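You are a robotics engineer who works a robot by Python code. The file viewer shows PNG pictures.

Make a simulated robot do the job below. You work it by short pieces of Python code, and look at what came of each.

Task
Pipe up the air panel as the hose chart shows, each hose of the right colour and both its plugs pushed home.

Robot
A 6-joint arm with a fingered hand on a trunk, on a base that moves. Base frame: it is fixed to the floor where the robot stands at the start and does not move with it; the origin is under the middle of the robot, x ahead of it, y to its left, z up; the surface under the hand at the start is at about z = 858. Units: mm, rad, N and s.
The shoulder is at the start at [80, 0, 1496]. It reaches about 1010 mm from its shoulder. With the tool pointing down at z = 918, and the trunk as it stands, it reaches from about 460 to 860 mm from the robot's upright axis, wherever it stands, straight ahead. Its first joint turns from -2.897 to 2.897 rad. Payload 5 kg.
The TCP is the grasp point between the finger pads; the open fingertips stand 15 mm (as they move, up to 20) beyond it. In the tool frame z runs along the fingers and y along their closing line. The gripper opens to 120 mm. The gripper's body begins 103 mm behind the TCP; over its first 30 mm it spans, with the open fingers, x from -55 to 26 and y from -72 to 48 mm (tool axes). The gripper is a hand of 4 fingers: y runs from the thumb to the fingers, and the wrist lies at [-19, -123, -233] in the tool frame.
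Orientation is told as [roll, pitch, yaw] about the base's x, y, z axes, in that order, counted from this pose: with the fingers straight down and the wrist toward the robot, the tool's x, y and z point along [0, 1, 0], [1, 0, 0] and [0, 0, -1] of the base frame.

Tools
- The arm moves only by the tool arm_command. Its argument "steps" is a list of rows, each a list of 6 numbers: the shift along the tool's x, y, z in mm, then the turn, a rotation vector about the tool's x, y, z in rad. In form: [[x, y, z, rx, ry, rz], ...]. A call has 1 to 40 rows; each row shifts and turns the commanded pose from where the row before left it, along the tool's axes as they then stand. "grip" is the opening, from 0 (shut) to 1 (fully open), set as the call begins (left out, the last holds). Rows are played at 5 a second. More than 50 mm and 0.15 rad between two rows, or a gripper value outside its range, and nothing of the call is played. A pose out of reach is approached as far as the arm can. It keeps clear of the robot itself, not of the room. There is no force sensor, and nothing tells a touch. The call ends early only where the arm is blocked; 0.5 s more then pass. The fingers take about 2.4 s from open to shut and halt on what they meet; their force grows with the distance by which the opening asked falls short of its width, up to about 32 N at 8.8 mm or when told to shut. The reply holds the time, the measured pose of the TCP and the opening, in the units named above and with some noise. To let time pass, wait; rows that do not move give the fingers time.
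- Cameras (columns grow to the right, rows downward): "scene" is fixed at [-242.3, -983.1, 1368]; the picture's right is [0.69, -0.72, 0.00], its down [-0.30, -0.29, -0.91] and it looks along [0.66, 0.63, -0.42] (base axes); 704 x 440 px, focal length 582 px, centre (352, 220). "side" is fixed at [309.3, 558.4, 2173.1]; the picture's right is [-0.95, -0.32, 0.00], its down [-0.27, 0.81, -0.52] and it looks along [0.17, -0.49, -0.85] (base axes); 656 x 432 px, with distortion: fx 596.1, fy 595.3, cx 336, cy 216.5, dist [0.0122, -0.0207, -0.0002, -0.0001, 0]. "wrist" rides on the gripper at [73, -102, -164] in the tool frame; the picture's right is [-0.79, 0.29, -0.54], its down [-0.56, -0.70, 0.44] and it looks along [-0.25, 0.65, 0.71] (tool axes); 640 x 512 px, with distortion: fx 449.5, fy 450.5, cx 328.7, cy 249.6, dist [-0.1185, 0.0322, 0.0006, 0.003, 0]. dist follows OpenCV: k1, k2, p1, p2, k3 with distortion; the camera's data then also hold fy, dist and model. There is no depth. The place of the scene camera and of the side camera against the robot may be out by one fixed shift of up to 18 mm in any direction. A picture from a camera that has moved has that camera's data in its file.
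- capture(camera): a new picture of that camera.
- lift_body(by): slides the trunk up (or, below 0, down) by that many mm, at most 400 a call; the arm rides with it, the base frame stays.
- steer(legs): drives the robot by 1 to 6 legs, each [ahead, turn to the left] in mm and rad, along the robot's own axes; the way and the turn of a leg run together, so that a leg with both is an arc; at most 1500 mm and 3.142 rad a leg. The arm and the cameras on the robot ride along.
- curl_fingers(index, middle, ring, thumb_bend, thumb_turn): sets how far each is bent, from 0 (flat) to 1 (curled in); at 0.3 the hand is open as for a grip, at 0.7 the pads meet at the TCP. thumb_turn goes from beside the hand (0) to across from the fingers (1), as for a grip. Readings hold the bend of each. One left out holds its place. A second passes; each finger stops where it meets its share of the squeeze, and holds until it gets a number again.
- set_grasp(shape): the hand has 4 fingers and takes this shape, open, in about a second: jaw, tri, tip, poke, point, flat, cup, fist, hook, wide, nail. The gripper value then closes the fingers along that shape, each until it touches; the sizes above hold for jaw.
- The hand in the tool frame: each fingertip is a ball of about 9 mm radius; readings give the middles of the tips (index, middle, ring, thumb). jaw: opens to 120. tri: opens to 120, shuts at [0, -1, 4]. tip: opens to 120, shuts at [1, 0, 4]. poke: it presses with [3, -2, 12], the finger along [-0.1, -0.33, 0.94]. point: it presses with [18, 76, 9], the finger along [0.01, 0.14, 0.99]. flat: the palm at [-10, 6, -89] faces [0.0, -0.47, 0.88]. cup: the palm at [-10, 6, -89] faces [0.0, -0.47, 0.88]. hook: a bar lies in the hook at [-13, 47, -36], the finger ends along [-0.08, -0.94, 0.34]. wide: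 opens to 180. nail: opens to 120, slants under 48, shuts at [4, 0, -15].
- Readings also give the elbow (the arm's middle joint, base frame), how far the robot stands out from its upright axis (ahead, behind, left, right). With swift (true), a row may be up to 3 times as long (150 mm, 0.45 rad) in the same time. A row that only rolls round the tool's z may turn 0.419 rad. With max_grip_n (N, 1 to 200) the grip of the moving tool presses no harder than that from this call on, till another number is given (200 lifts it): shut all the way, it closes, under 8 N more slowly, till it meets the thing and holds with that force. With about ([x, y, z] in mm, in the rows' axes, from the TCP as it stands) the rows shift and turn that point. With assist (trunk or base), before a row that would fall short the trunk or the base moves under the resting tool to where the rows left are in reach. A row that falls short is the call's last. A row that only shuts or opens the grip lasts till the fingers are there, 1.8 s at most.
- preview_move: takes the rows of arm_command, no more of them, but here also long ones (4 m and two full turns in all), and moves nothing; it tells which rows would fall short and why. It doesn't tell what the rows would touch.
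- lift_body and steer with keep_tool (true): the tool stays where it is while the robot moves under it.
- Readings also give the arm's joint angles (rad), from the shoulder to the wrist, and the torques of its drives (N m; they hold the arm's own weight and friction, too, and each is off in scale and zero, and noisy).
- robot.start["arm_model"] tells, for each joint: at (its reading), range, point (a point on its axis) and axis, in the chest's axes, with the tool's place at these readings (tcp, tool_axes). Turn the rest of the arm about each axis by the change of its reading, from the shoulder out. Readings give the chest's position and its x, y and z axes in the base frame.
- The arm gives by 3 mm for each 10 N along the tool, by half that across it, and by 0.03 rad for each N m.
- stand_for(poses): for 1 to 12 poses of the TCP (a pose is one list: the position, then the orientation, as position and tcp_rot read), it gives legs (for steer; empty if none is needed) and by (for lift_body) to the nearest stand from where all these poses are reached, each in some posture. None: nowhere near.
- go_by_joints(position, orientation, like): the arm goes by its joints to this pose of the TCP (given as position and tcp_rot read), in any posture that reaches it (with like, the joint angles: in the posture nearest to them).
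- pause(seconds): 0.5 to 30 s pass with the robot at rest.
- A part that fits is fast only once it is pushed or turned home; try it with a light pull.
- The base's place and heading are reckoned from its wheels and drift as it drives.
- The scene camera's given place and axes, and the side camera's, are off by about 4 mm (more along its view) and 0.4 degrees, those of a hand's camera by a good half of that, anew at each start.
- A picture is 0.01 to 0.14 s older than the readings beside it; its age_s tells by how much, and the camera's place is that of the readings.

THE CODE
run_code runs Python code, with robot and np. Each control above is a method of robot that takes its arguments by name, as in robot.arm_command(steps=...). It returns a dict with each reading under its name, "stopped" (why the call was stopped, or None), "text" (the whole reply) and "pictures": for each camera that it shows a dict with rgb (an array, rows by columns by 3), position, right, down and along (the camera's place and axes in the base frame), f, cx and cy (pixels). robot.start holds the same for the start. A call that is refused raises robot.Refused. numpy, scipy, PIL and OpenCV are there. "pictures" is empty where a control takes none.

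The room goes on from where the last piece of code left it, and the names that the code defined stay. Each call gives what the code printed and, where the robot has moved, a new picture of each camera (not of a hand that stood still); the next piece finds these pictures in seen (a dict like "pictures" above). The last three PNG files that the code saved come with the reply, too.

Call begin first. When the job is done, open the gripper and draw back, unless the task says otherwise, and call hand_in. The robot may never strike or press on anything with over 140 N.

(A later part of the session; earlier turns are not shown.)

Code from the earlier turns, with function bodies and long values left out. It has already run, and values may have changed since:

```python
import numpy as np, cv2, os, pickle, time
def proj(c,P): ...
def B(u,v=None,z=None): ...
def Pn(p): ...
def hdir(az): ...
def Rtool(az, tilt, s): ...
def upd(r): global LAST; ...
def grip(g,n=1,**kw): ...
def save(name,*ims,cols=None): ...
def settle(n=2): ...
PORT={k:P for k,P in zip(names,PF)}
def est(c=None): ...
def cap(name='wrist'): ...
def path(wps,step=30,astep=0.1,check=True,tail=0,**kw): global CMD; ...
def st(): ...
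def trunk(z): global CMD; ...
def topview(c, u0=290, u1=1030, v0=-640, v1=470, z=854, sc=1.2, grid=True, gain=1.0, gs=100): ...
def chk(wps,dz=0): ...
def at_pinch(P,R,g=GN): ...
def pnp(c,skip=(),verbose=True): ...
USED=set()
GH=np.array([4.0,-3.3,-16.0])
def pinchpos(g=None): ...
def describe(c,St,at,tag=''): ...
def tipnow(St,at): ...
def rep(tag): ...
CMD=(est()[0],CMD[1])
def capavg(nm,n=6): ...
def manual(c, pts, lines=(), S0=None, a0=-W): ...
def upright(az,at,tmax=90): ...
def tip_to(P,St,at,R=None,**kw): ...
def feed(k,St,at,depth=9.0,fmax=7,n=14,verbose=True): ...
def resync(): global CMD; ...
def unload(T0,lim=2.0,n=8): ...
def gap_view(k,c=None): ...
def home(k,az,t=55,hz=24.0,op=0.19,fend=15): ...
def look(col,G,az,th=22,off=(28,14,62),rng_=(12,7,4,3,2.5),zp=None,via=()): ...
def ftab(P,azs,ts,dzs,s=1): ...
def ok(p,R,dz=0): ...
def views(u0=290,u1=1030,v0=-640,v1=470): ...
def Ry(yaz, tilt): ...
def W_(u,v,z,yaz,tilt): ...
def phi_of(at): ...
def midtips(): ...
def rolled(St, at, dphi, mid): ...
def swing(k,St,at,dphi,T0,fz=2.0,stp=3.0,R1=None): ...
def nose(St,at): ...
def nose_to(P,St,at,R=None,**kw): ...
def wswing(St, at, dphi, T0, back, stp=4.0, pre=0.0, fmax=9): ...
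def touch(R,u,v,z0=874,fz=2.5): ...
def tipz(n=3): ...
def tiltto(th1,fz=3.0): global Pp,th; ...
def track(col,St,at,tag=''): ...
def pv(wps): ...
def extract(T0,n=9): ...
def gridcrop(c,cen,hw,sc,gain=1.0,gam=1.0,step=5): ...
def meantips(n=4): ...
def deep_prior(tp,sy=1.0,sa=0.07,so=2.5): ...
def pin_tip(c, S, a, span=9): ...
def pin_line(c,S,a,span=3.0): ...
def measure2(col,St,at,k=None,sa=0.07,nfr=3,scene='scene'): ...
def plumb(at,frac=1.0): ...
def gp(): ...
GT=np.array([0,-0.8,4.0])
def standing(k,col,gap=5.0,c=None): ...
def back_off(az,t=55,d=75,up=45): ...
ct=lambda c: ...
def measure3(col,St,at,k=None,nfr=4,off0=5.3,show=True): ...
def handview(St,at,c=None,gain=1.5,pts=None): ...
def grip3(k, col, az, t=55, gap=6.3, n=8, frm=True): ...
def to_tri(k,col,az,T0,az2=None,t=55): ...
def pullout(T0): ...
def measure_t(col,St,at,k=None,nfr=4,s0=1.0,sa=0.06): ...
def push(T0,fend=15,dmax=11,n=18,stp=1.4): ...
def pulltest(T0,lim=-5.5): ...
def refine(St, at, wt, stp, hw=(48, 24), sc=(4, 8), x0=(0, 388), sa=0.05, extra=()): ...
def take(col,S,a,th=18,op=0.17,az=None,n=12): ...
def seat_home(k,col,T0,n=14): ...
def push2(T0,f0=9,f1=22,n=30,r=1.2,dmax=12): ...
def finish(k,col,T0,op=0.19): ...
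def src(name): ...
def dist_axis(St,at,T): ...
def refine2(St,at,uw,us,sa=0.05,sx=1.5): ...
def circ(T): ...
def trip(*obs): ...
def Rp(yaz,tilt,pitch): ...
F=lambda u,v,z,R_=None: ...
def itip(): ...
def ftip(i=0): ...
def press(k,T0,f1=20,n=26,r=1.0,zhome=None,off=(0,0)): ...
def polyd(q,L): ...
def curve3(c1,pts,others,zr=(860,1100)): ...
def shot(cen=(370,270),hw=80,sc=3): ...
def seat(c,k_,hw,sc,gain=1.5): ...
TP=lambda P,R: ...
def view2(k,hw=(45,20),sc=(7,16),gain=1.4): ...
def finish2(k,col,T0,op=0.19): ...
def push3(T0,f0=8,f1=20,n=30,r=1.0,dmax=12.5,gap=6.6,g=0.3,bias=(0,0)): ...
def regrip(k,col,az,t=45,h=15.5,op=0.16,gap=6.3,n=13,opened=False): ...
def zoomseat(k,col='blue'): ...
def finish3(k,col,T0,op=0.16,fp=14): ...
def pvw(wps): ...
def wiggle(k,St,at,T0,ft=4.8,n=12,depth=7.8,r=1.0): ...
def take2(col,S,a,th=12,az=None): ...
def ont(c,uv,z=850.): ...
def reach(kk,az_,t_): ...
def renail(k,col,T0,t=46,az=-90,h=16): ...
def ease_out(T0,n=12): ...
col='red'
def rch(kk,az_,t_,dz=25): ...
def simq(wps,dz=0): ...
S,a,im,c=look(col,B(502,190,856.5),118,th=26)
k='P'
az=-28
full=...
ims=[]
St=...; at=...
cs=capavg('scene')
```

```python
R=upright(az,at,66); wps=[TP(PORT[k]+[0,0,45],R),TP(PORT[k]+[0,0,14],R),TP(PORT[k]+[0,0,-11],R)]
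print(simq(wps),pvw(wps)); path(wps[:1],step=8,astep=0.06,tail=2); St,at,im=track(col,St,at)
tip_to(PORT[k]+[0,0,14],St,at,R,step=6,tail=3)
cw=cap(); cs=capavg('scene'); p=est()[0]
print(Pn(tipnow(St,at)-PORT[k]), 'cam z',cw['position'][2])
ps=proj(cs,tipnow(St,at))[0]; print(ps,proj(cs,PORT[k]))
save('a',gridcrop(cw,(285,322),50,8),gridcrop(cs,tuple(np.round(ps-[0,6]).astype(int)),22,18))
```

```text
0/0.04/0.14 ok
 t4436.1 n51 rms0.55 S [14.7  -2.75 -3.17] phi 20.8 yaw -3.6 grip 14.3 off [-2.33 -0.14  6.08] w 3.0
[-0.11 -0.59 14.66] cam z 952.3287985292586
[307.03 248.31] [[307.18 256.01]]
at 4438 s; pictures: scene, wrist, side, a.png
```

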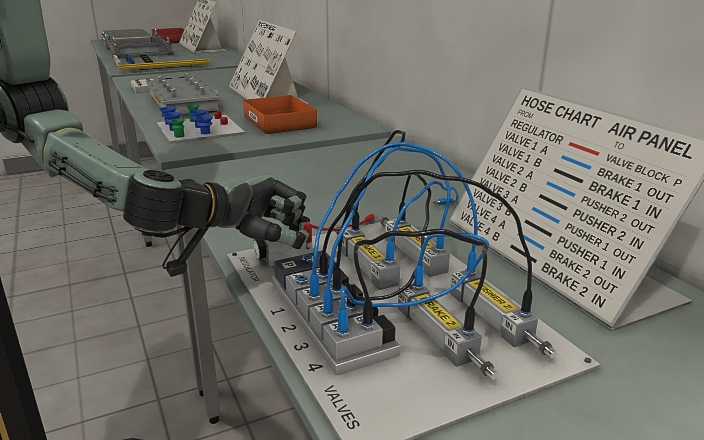

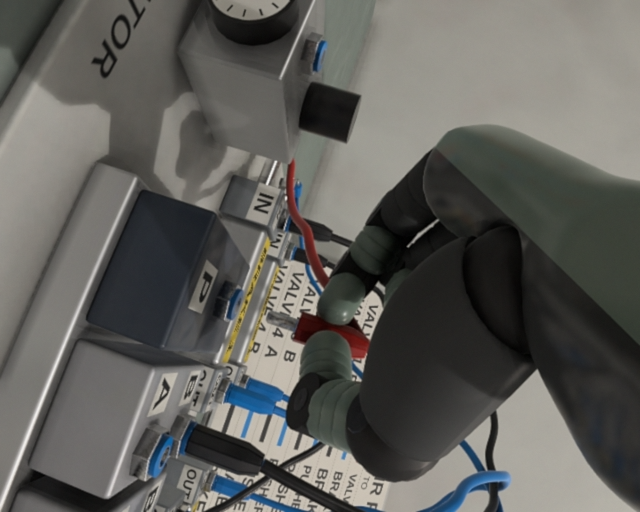

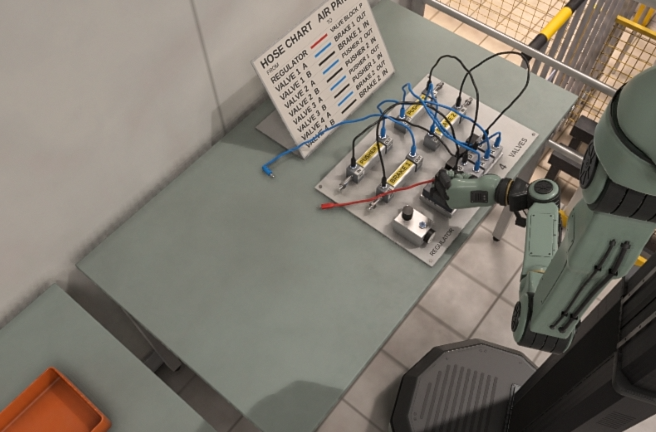

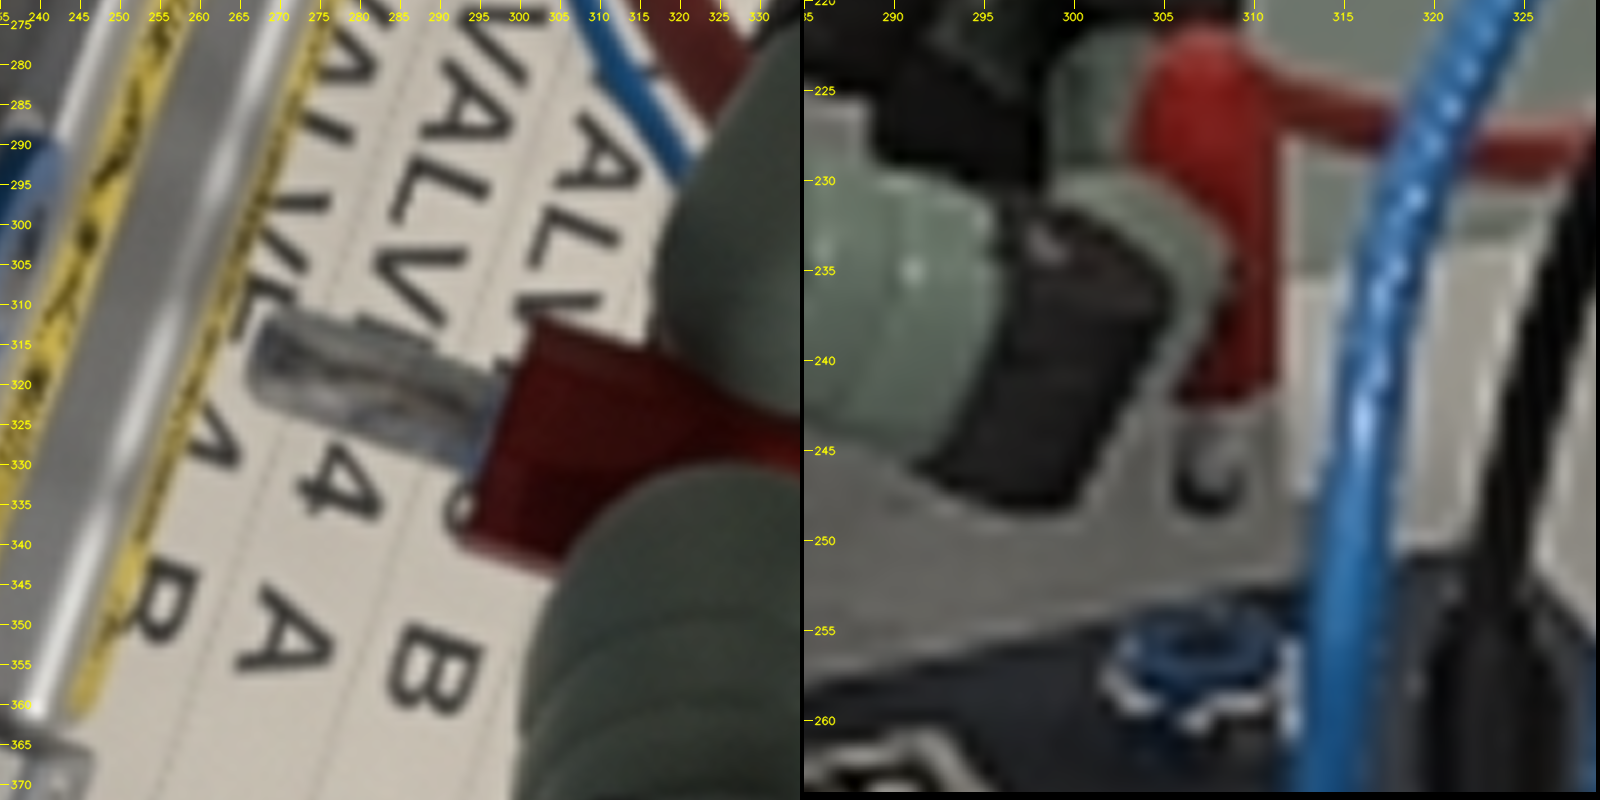

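```python
cwp=pnp(cw)
St,at,S,a=manual(cwp,[(cwp,15.2,(266.3,316)),(cs,15.2,(307.4,248.7)),(cwp,0,(297,325.8)),(cs,0,(307.4,241.2))],[(cs,(307.1,226))],S0=p)
print(Pn(a),Pn(tipnow(St,at)-PORT[k]))
tip_to(PORT[k]+[0,0,4],St,at,step=5,astep=0.04,tail=2,check=False)
r=view2(k); save('a',*r) if isinstance(r,(list,tuple)) else save('a',r)
```

```text
pnp: none
res [-1.2 -0.4  0.3 -0.1  0.9  0.4  0.  -0.9  0.2]
manual S [14.18 -2.57 -2.98] phi 24.5 yaw -2.5 grip 14.3 off [-2.49 -0.25  5.44] w 3.0
[ 0.   -0.01 -1.  ] [ 1.21 -0.78 15.04]
tip-port [-0.37  0.11  3.48] axis [ 0.   -0.01 -1.  ]
at 4440 s; pictures: scene, wrist, side, a.png
```

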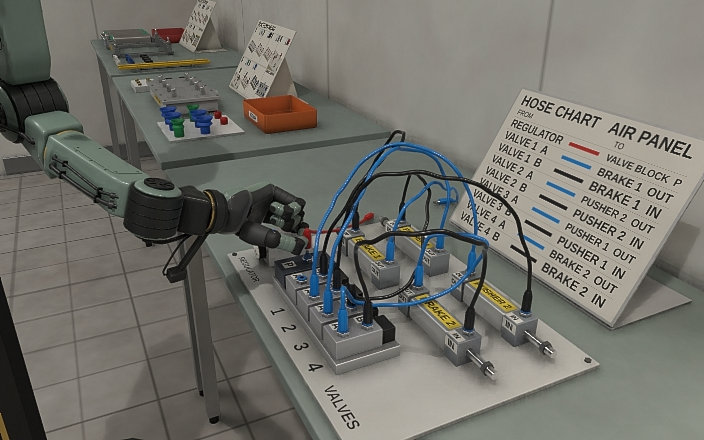

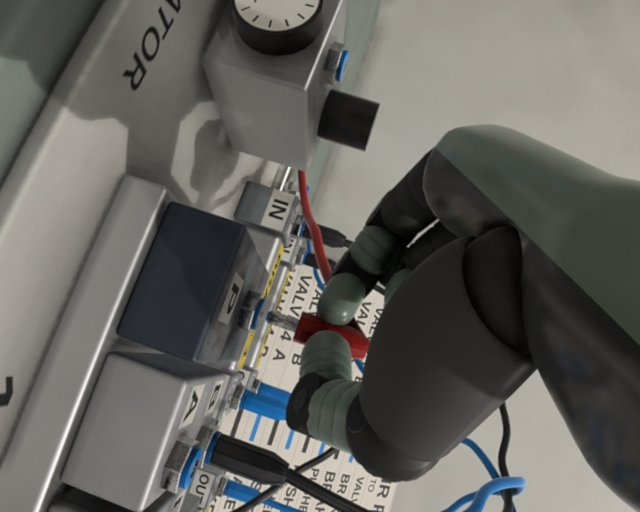

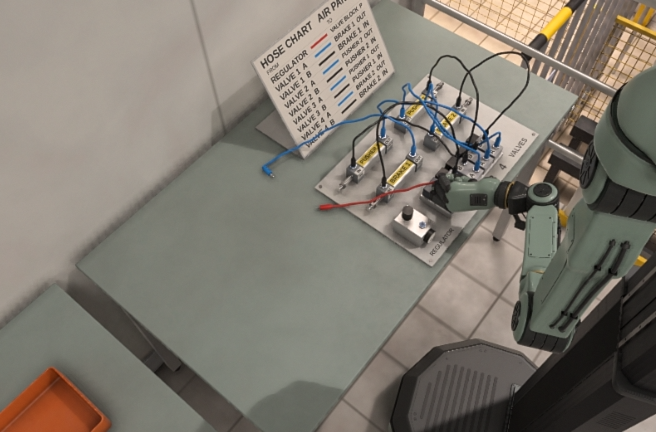

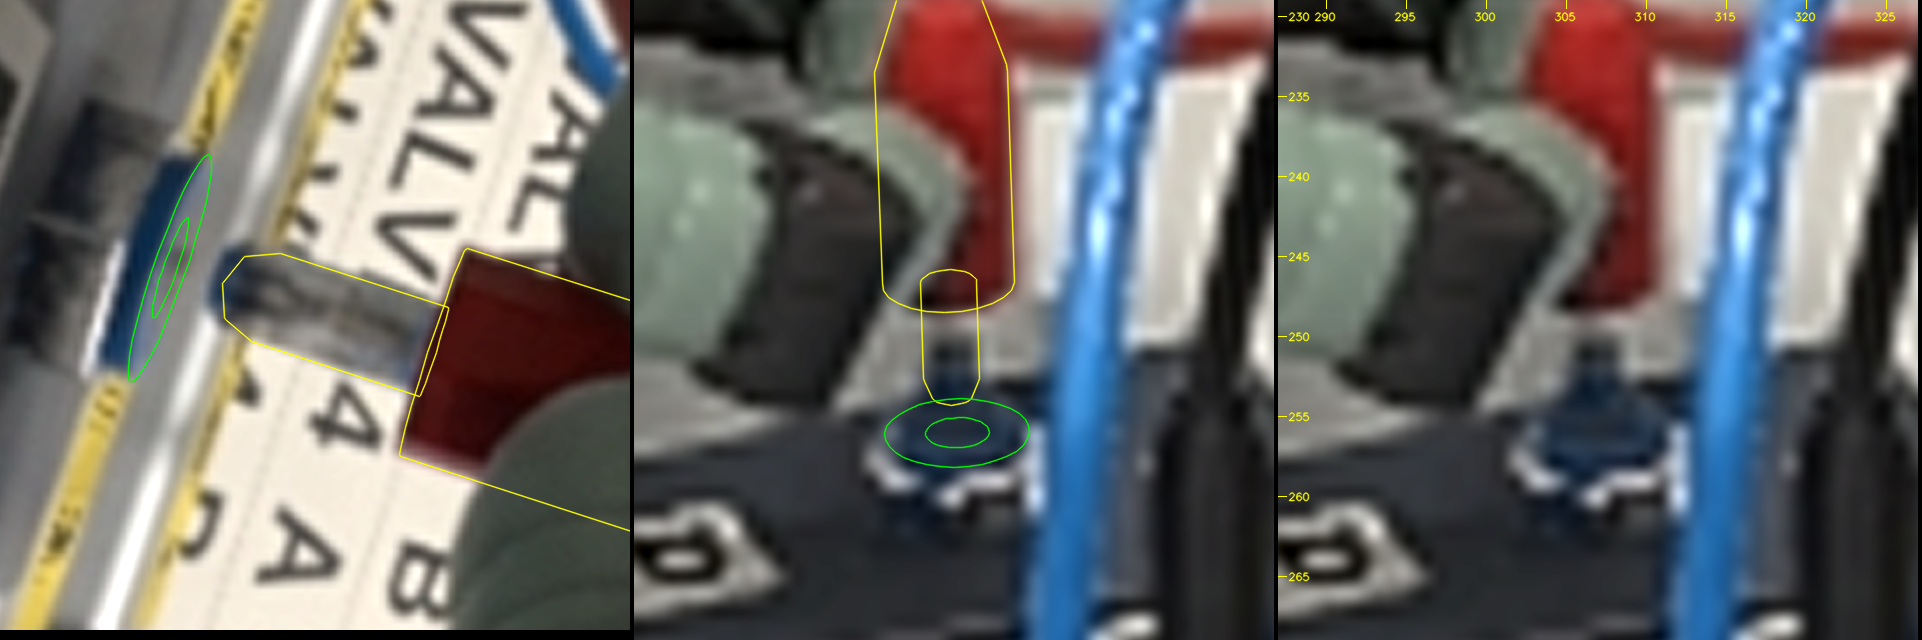

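```python
z,f,T0=feed(k,St,at,depth=7.8,fmax=5.5)
if z>-6.8: wiggle(k,St,at,T0)
r=view2(k); save('a',*r) if isinstance(r,(list,tuple)) else save('a',r)
```

```text
feed z:F 2.1:0.3 0.7:0.5 -0.7:0.8 -1.9:1.0 -3.3:3.1 -4.5:3.2 -6.3:3.1 -7.6:5.3 -8.0:6.3 last F [ 2.76 -0.11  6.28] xy [0.51 0.3 ]
tip-port [ 0.26  0.39 -8.2 ] axis [ 0.01 -0.01 -1.  ]
at 4453 s; pictures: scene, wrist, side, a.png
```

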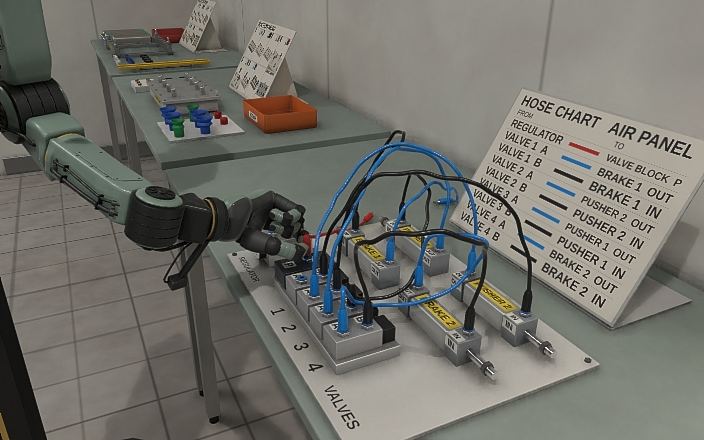

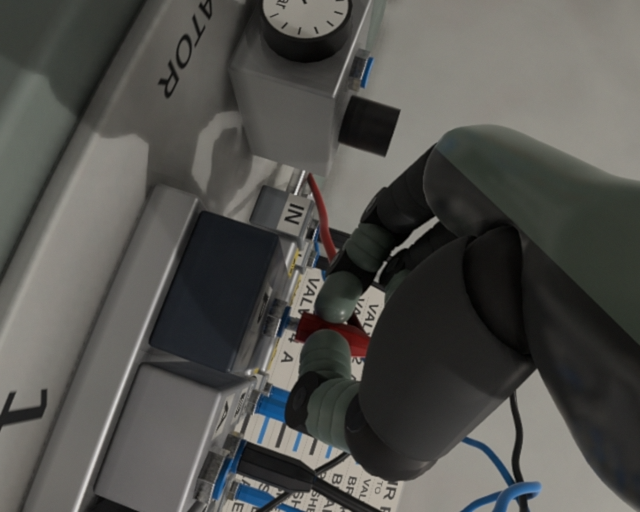

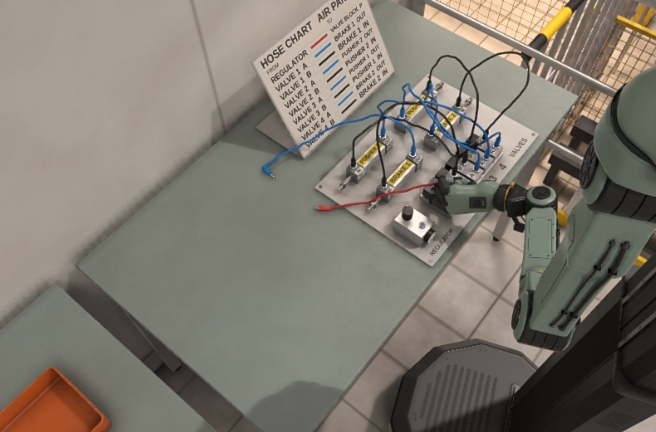

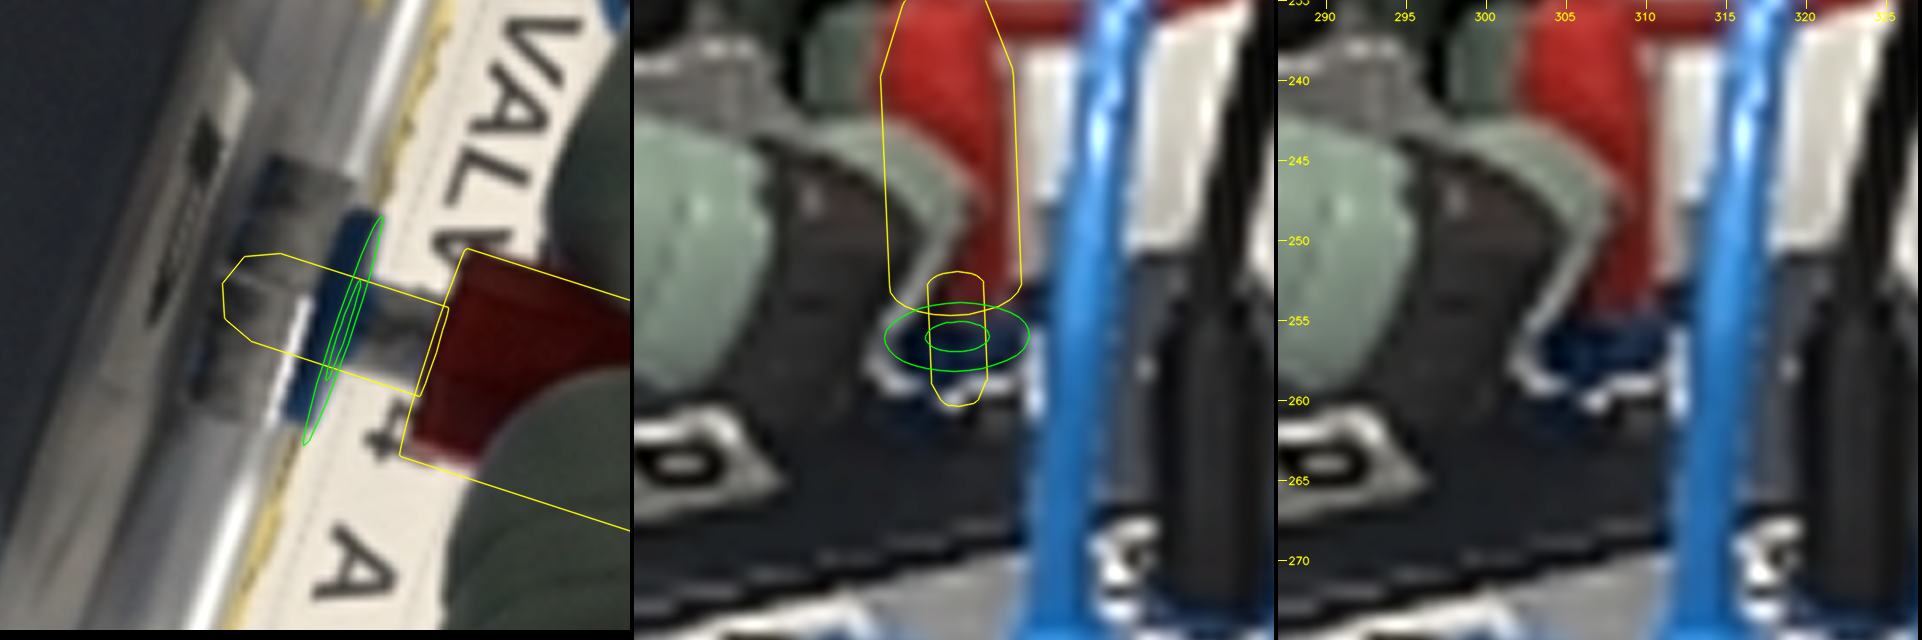

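```python
unload(T0); grip(0.16,max_grip_n=200); settle(1); resync()
S,a,im=standing(k,col,7.0)
for az2 in (0,10,20,30,40):
    R=Rtool(az2,43,1); P=PORT[k]+[0,0,22.5]
    wps=[at_pinch(P-hdir(az)*22,CMD[1],GH),at_pinch(P-hdir(az)*45+[0,0,45],Rtool(az,48,1),GH),(P-hdir(az2)*40+[0,0,25]-R@GT,R),(P-R@GT,R),(P-R@GT-[0,0,14],R)]
    print(az2,simq(wps),pvw(wps))
save('a',im)
```

```text
standing P gap 5.9 lean [-0.06  0.01] n 71 rms 0.53
0 0/0.02/0.13 ok
10 37/0.00/0.13 row 7 (row 7: joint 5 at its end (1 is at the shoulder); short by 6.0 mm and 0.122 rad; another posture of the arm reaches the last pose; with assist 
20 77/0.00/0.13 row 7, 8, 9, 10 (row 7: joint 5 at its end (1 is at the shoulder); short by 6.0 mm and 0.122 rad; no clear posture reaches the last pose from here; it
30 111/0.00/0.13 row 7, 8, 9, 10, 11 (row 7: joint 5 at its end (1 is at the shoulder); short by 5.0 mm and 0.105 rad; no clear posture reaches the last pose from here
40 150/0.00/0.13 row 7, 8, 9, 10, 11 (row 7: joint 5 at its end (1 is at the shoulder); short by 9.0 mm and 0.227 rad; no clear posture reaches the last pose from here
at 4457 s; pictures: scene, wrist, side, a.png
```

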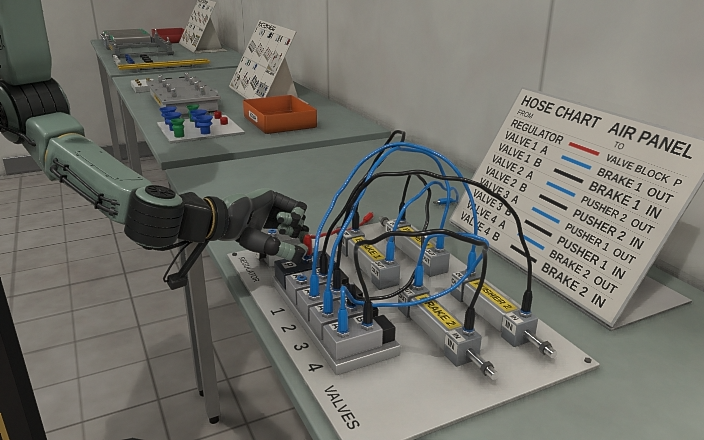

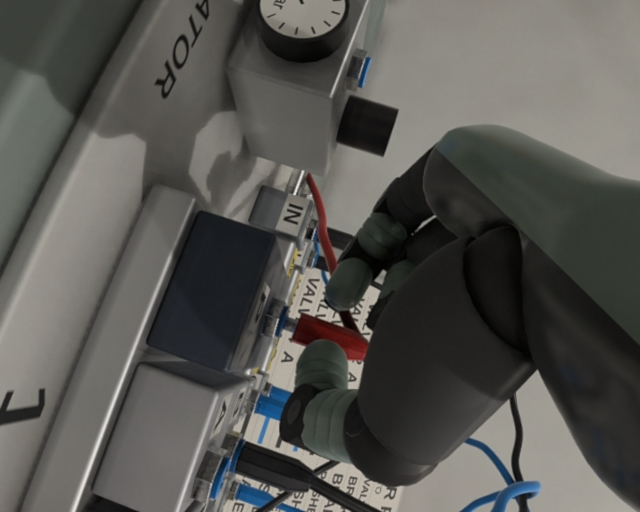

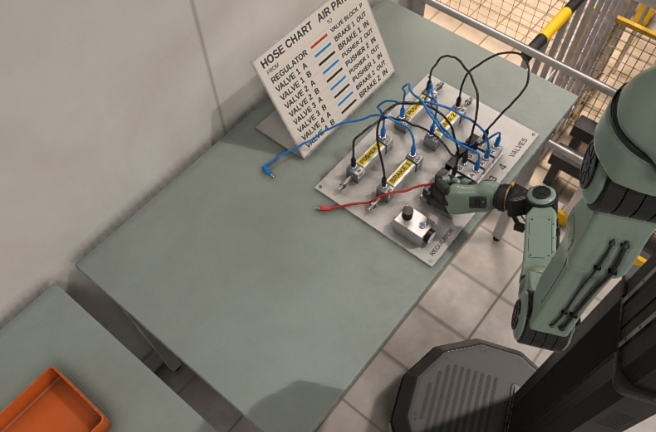

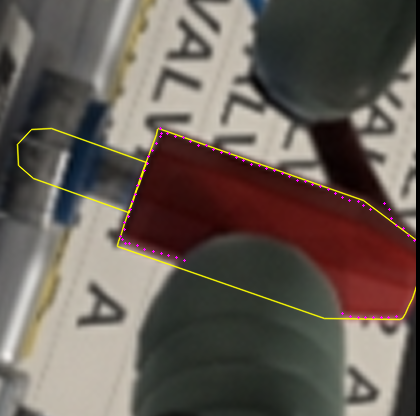

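```python
az2=-8; R=Rtool(az2,44,1); P=PORT[k]+[0,0,22]
P0=pinchpos(GH)
w1=[at_pinch(P0-hdir(az)*22,CMD[1],GH)]; w2=[at_pinch(P-hdir(az)*48+[0,0,45],Rtool(az,50,1),GH)]; w3=[(P-hdir(az2)*40+[0,0,20]-R@GT,R)]
print(simq(w1+w2+w3),pvw(w1+w2+w3+[(P-R@GT,R),(P-R@GT-[0,0,14],R)]))
path(w1,step=6,tail=1); path(w2,step=10,tail=1)
upd(robot.set_grasp(shape='tri')); grip(0.17,max_grip_n=200)
path(w3,step=10,astep=0.07,tail=1); az=az2
R=Rtool(az,43,1); P=PORT[k]+[0,0,6+15]; path([(P-R@GT,R)],step=4,astep=0.06,tail=2)
S,a,im=standing(k,col,6); cs=capavg('scene'); save('a',im,gridcrop(cs,(307,235),35,8))
```

```text
0/0.03/0.16 ok
standing P gap 5.3 lean [-0.03  0.02] n 84 rms 0.68
at 4468 s; pictures: scene, wrist, side, a.png
```

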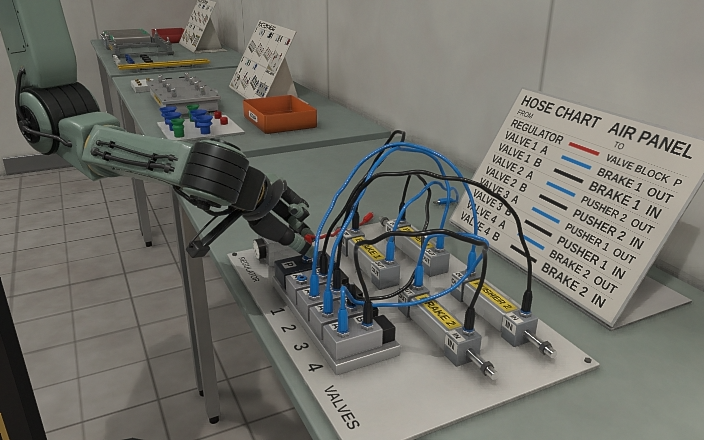

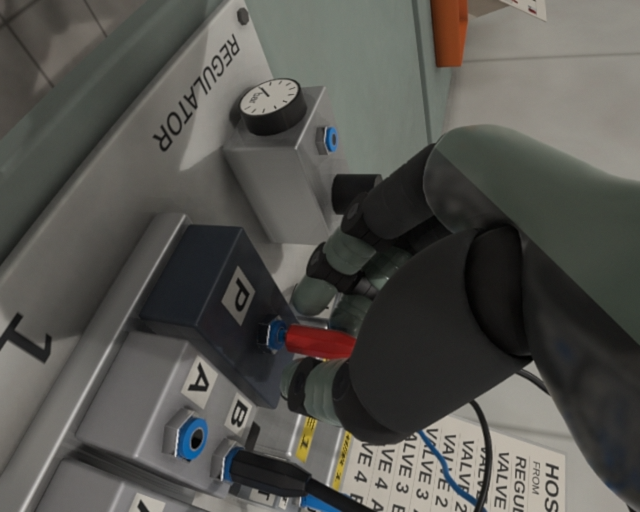

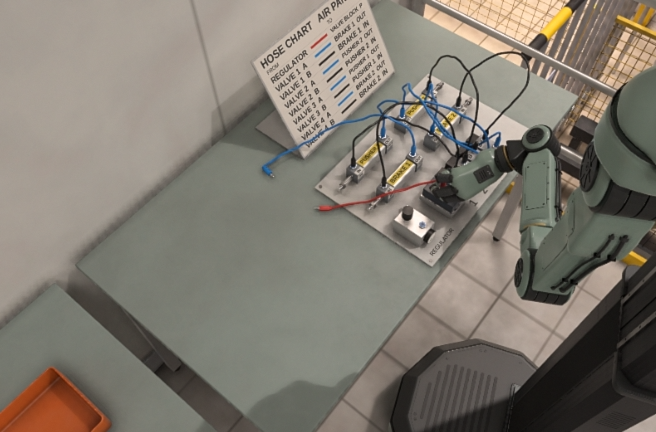

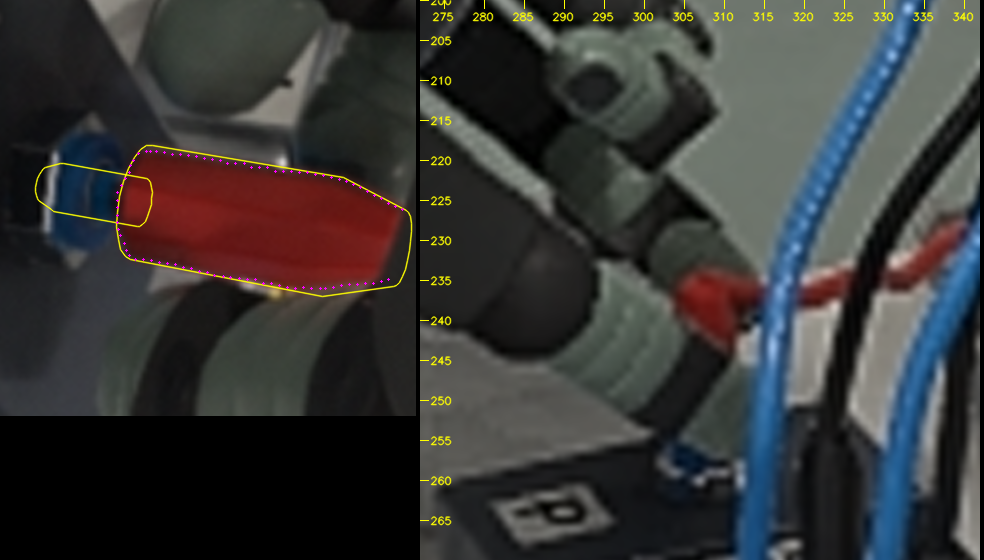

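```python
T0,ims=regrip(k,col,az,t=42,n=16,gap=6,h=15.5,opened=True)
push3(T0,gap=7.5,dmax=12.5,lim=1.8,r=1.2)
save('a',ims[1],zoomseat(k,col),gap_view(k))
```

```text
sim err 0.0 margin 0.23 jump 0.02 [ 1.41  0.02  1.62  0.94 -1.77 -2.62]
servo [-0.93  0.32  1.35]
standing P gap 5.6 lean [-0.03  0.03] n 80 rms 0.74
regrip w 0.1 [[12.6, 6.0, 5.4], [-10.5, 6.4, 5.2], [-32.9, -6.0, -76.7], [0.2, -15.2, 4.4]] [-0.89  2.91  0.31]
push travel:F 0.7:3.6(-0,3) 1.1:5.8(-1,3) 1.7:7.4(-0,3) 1.2:9.1(-0,2) 1.5:8.2(1,4) 1.9:9.5(-2,3) 1.3:9.1(-3,2) 2.4:10.7(-1,1) 3.0:10.7(2,2) 3.4:10.8(3,3) 4.0:13.1(-0,5) 4.0:13.9(-2,4) 4.2:13.6(-2,2) 5.0:13.2(-1,1) 5.5:15.1(2,2) 5.6:15.7(2,2) 8.9:12.7(-1,4) CLICK 8.9:13.2(-1,3) 9.5:16.5(1,2) xy [-1.2  1.8]
at 4496 s; pictures: scene, wrist, side, a.png
```

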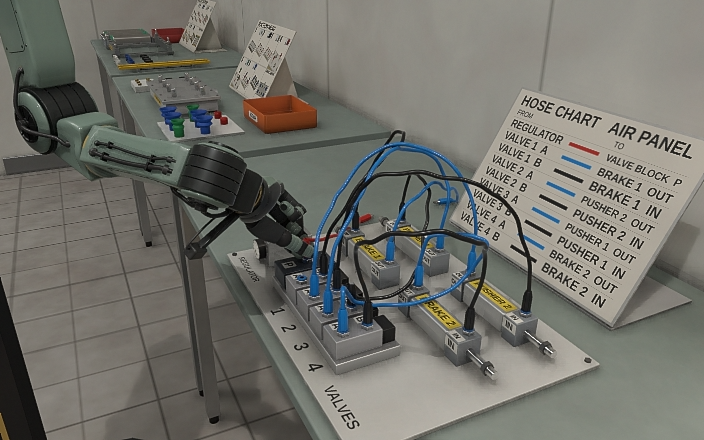

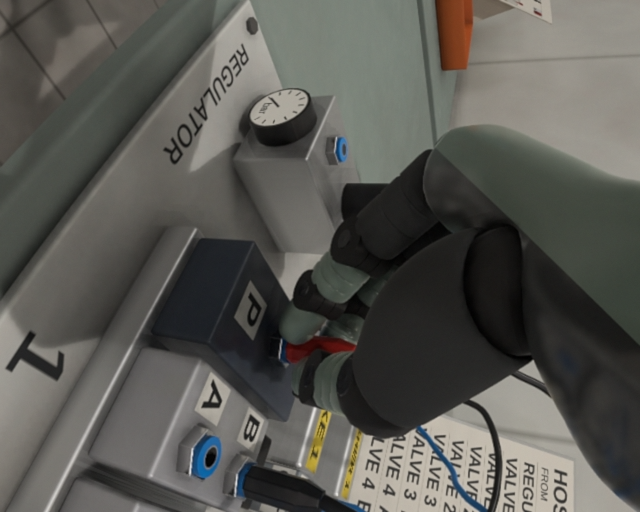

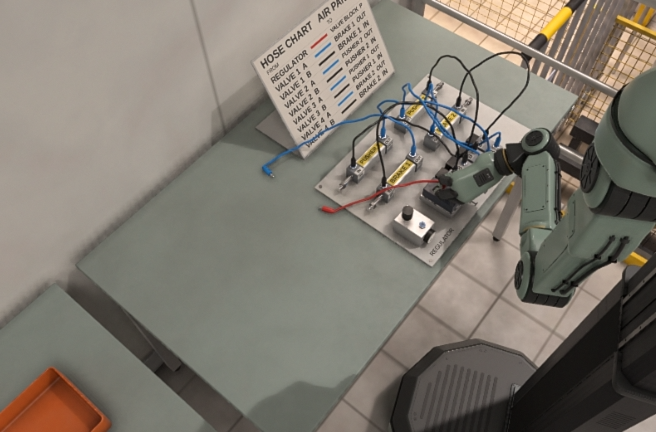

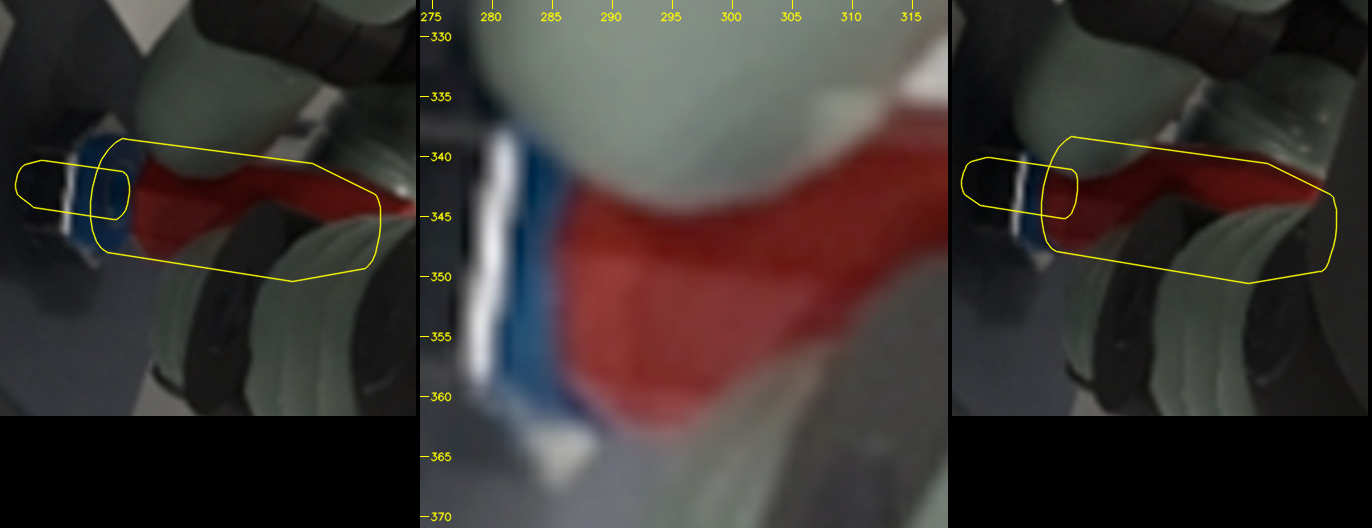

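```python
unload(T0); ims=finish3(k,col,T0); ims.append(gap_view(k)); USED.add(k)
wps=[(CMD[0]-hdir(az)*25+[0,0,10],CMD[1]),at_pinch(PORT[k]-hdir(az)*35+[0,0,75],Rtool(-25,42,1),GH)]
print(simq(wps),pvw(wps)); path(wps,step=8,astep=0.07,tail=1)
save('a',*ims)
full=[W_(430,-200,1030,45,38),W_(480,-100,1040,15,35),W_(520,0,1040,0,20)]
print(simq(full),pvw(full))
```

```text
pull F -8.3 rise 1.1
pressed again [ 0.2   1.94 16.81]
0/0.18/0.09 ok
0/0.36/0.22 ok
at 4516 s; pictures: scene, wrist, side, a.png
```

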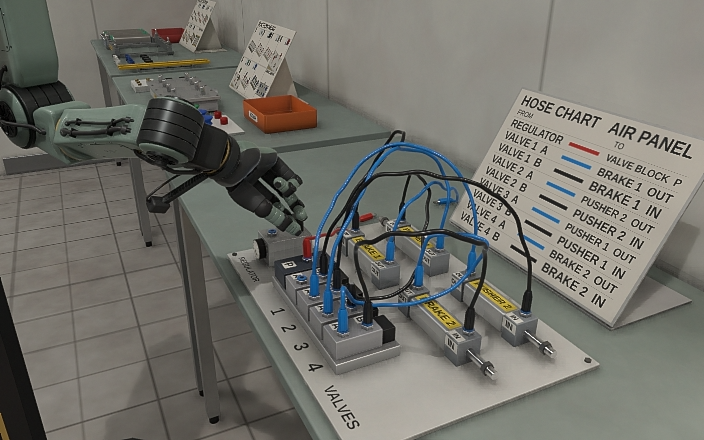

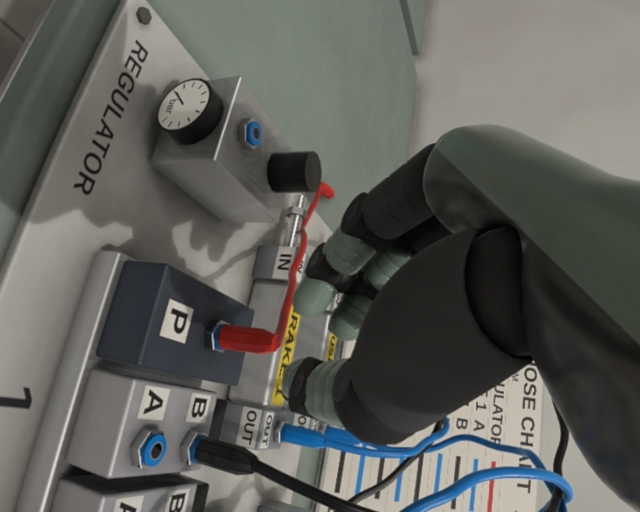

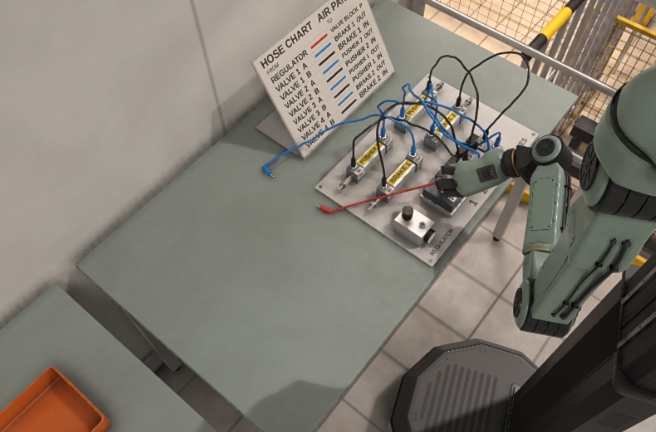

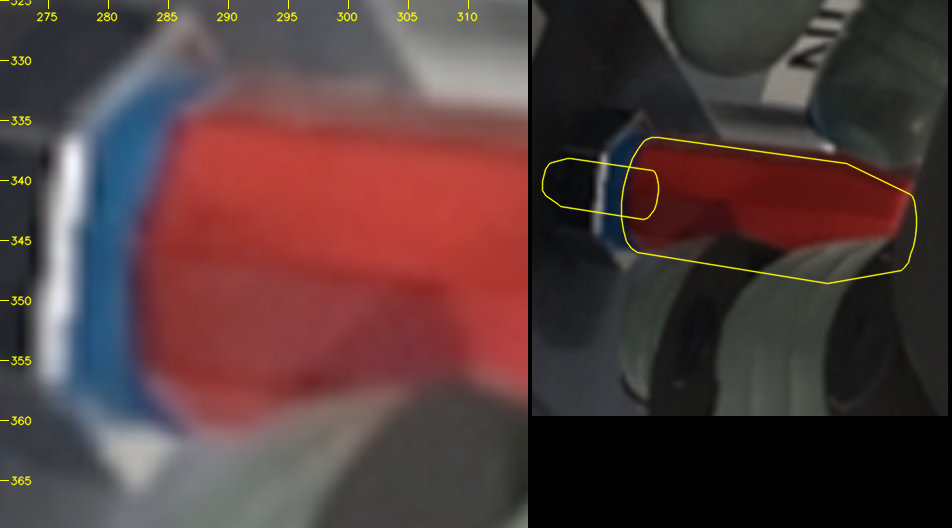

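```python
path(full,step=20,tail=1)
upd(robot.set_grasp(shape='nail')); grip(0.18,max_grip_n=200)
wps=[W_(570,50,1010,-20,10)]; assert chk(wps); path(wps,tail=2)
c=cap(); cs=capavg('scene'); cd=capavg('side'); save('a',topview(c,540,740,-130,70,z=856.5,sc=3,gs=50),gridcrop(cs,(355,222),35,8.5))
```

```text
sim err 0.0 margin 0.51 jump 0.14 [ 0.15  0.06  1.88 -0.45 -1.44  0.43]
at 4526 s; pictures: scene, wrist, side, a.png
```

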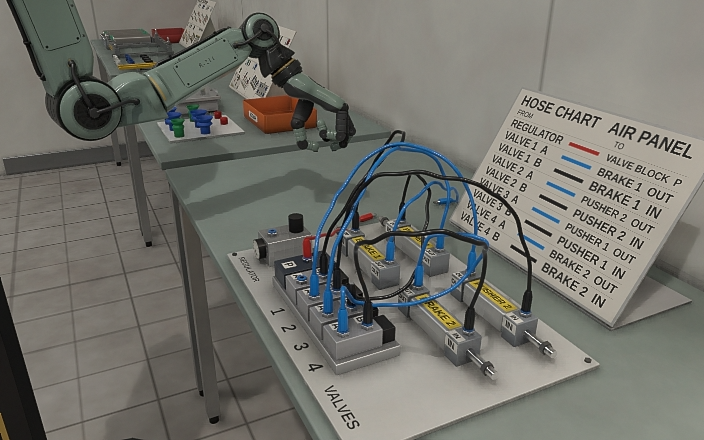

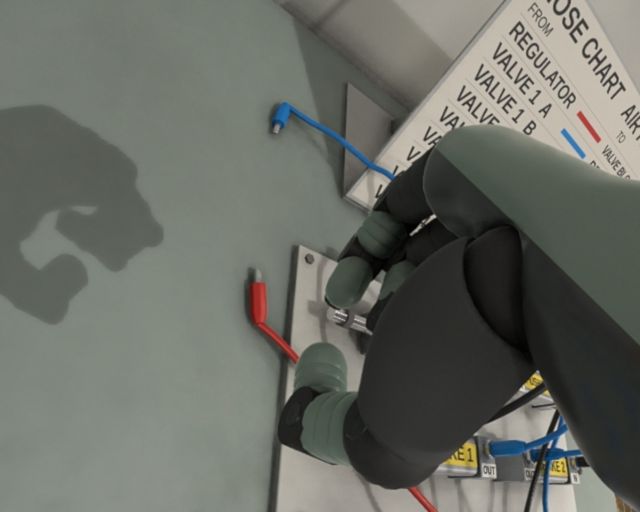

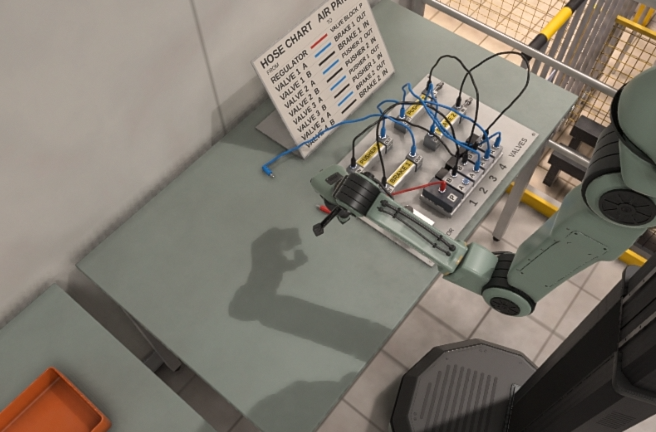

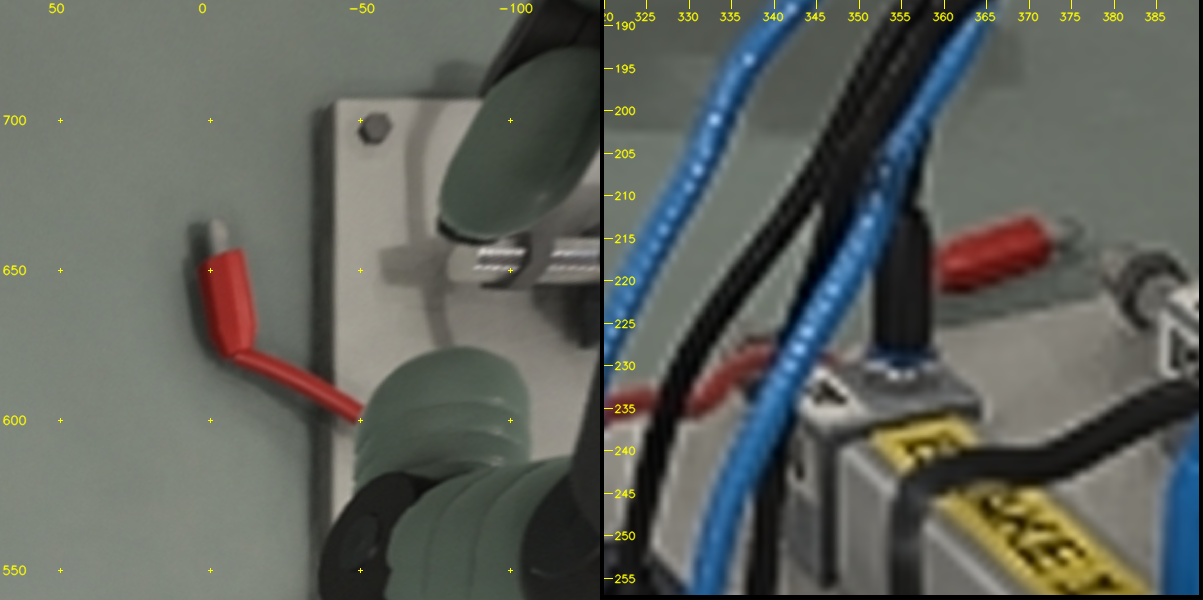

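```python
def tryreg(az_,t_,via):
    R=Rtool(az_,t_,1); P=PORT['REG']
    wps=via+[at_pinch(P+[0,0,70],R,GH),at_pinch(P+[0,0,18],R,GH)]
    return simq(wps),str(pvw(wps))[:150]
for az_,t_ in ((-10,62),(-15,65),(-20,66),(-25,67),(-30,68),(-35,68),(-40,70)):
    via=[W_(520,-30,1000,20,35),W_(500,-80,1000,az_+90,45),W_(450,-90,995,az_+90,t_-6)]
    print(az_,t_,tryreg(az_,t_,via))
```

```text
-10 62 ('0/0.04/0.20', 'ok')
-15 65 ('4/0.00/0.21', 'ok')
-20 66 ('5/0.00/0.21', 'ok')
-25 67 ('9/0.00/0.20', 'ok')
-30 68 ('13/0.00/0.23', 'ok')
-35 68 ('9/0.00/0.24', "row 11, 12, 13 (row 11: the arm would meet the robot's body; short by 27.0 mm and 0.157 rad; another posture of the arm reaches the last pose; with as")
-40 70 ('33/0.00/0.26', "row 9, 10, 11, 12 (row 9: the arm would meet the robot's body; short by 13.0 mm and 0.087 rad; another posture of the arm reaches the last pose; with ")
at 4526 s; pictures: scene, wrist, side
```

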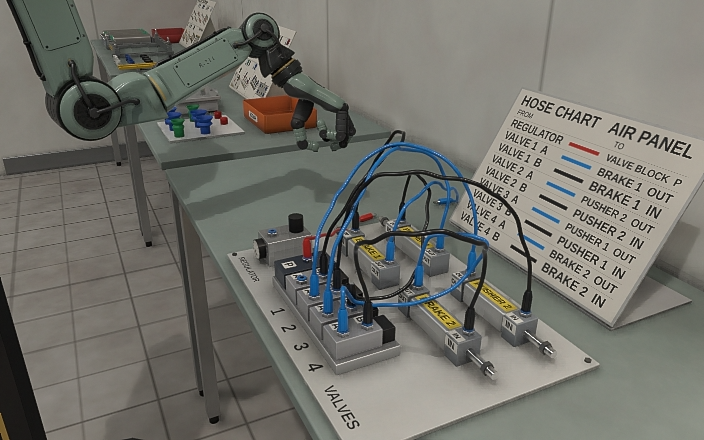

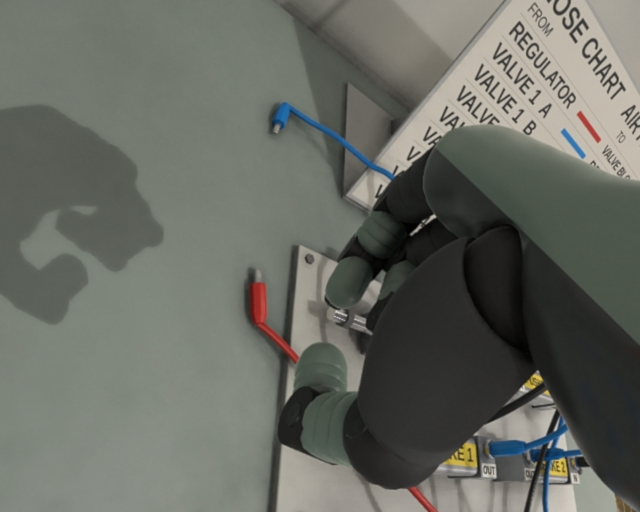

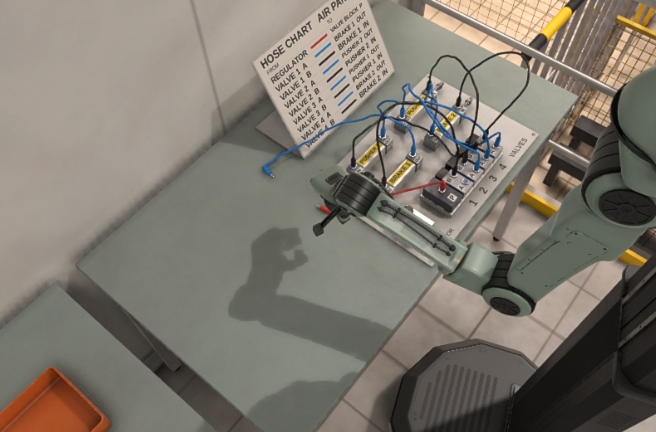

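```python
trunk(1385)
for th_ in (10,14,18):
    R=Rtool(8,th_,-1); G=B(642,-5,856.5); print(th_,simq([W_(610,20,990,-50,-8),(G-R@np.array([28,14,75.]),R),at_pinch(G+[0,0,4],R)]))
S,a,im,c=look(col,B(642,-5,856.5),8,th=14,off=(22,0,72),via=[W_(610,20,990,-50,-8)]); save('a',im,topview(c,570,690,-75,45,z=856.5,sc=4,gs=50))
```

```text
10 0/0.10/0.09
14 0/0.16/0.10
18 0/0.16/0.11
sim err 0.0 margin 0.09 jump 0.10 [ 0.19  0.27  1.6  -0.65 -1.63  1.56]
plug [654.68  -4.26 856.48] 9.9 72 72 0.23
at 4533 s; pictures: scene, wrist, side, a.png
```

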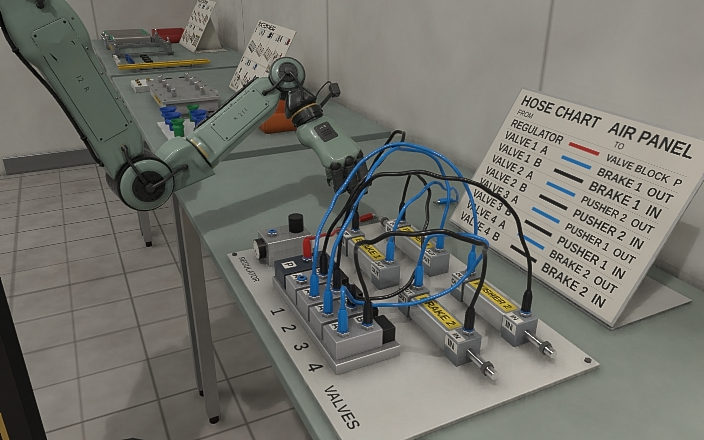

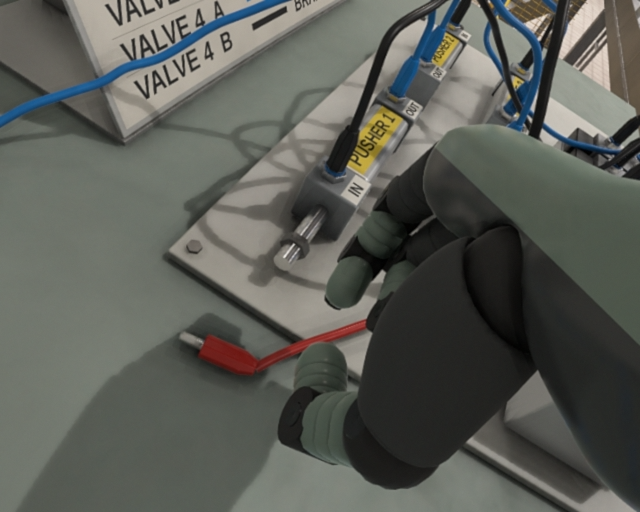

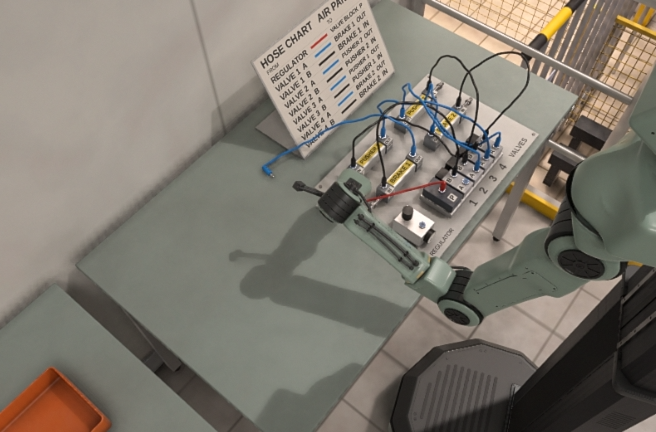

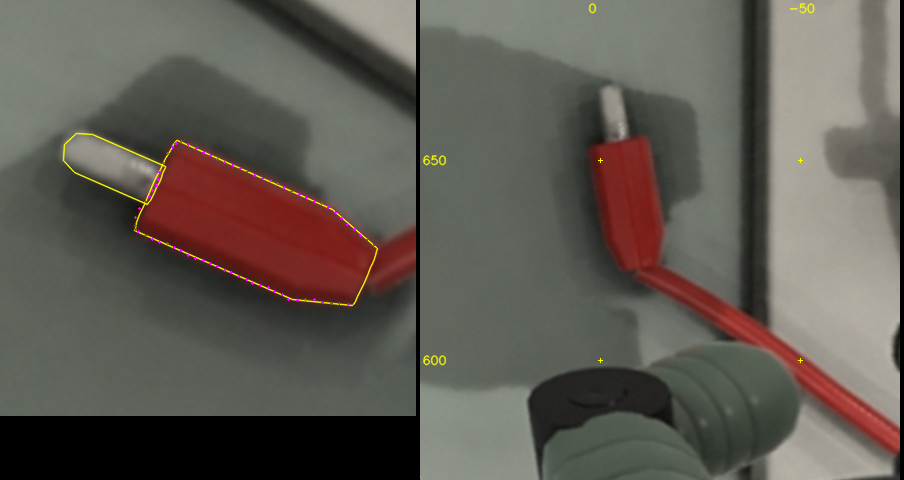

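```python
St,at,ims=take2(col,S,a,th=11); save('a',*ims)
```

```text
down: pinch-plug [ 1.27  0.16 10.33] F [0.44 2.25 5.42]
w 7.0 F [-0.59  0.03  1.02]
 t4546.1 n53 rms0.55 S [15.58 -2.61 -5.63] phi 2.7 yaw -1.0 grip 12.1 off [-0.44 -0.89  9.01] w 6.0
at 4546 s; pictures: scene, wrist, side, a.png
```

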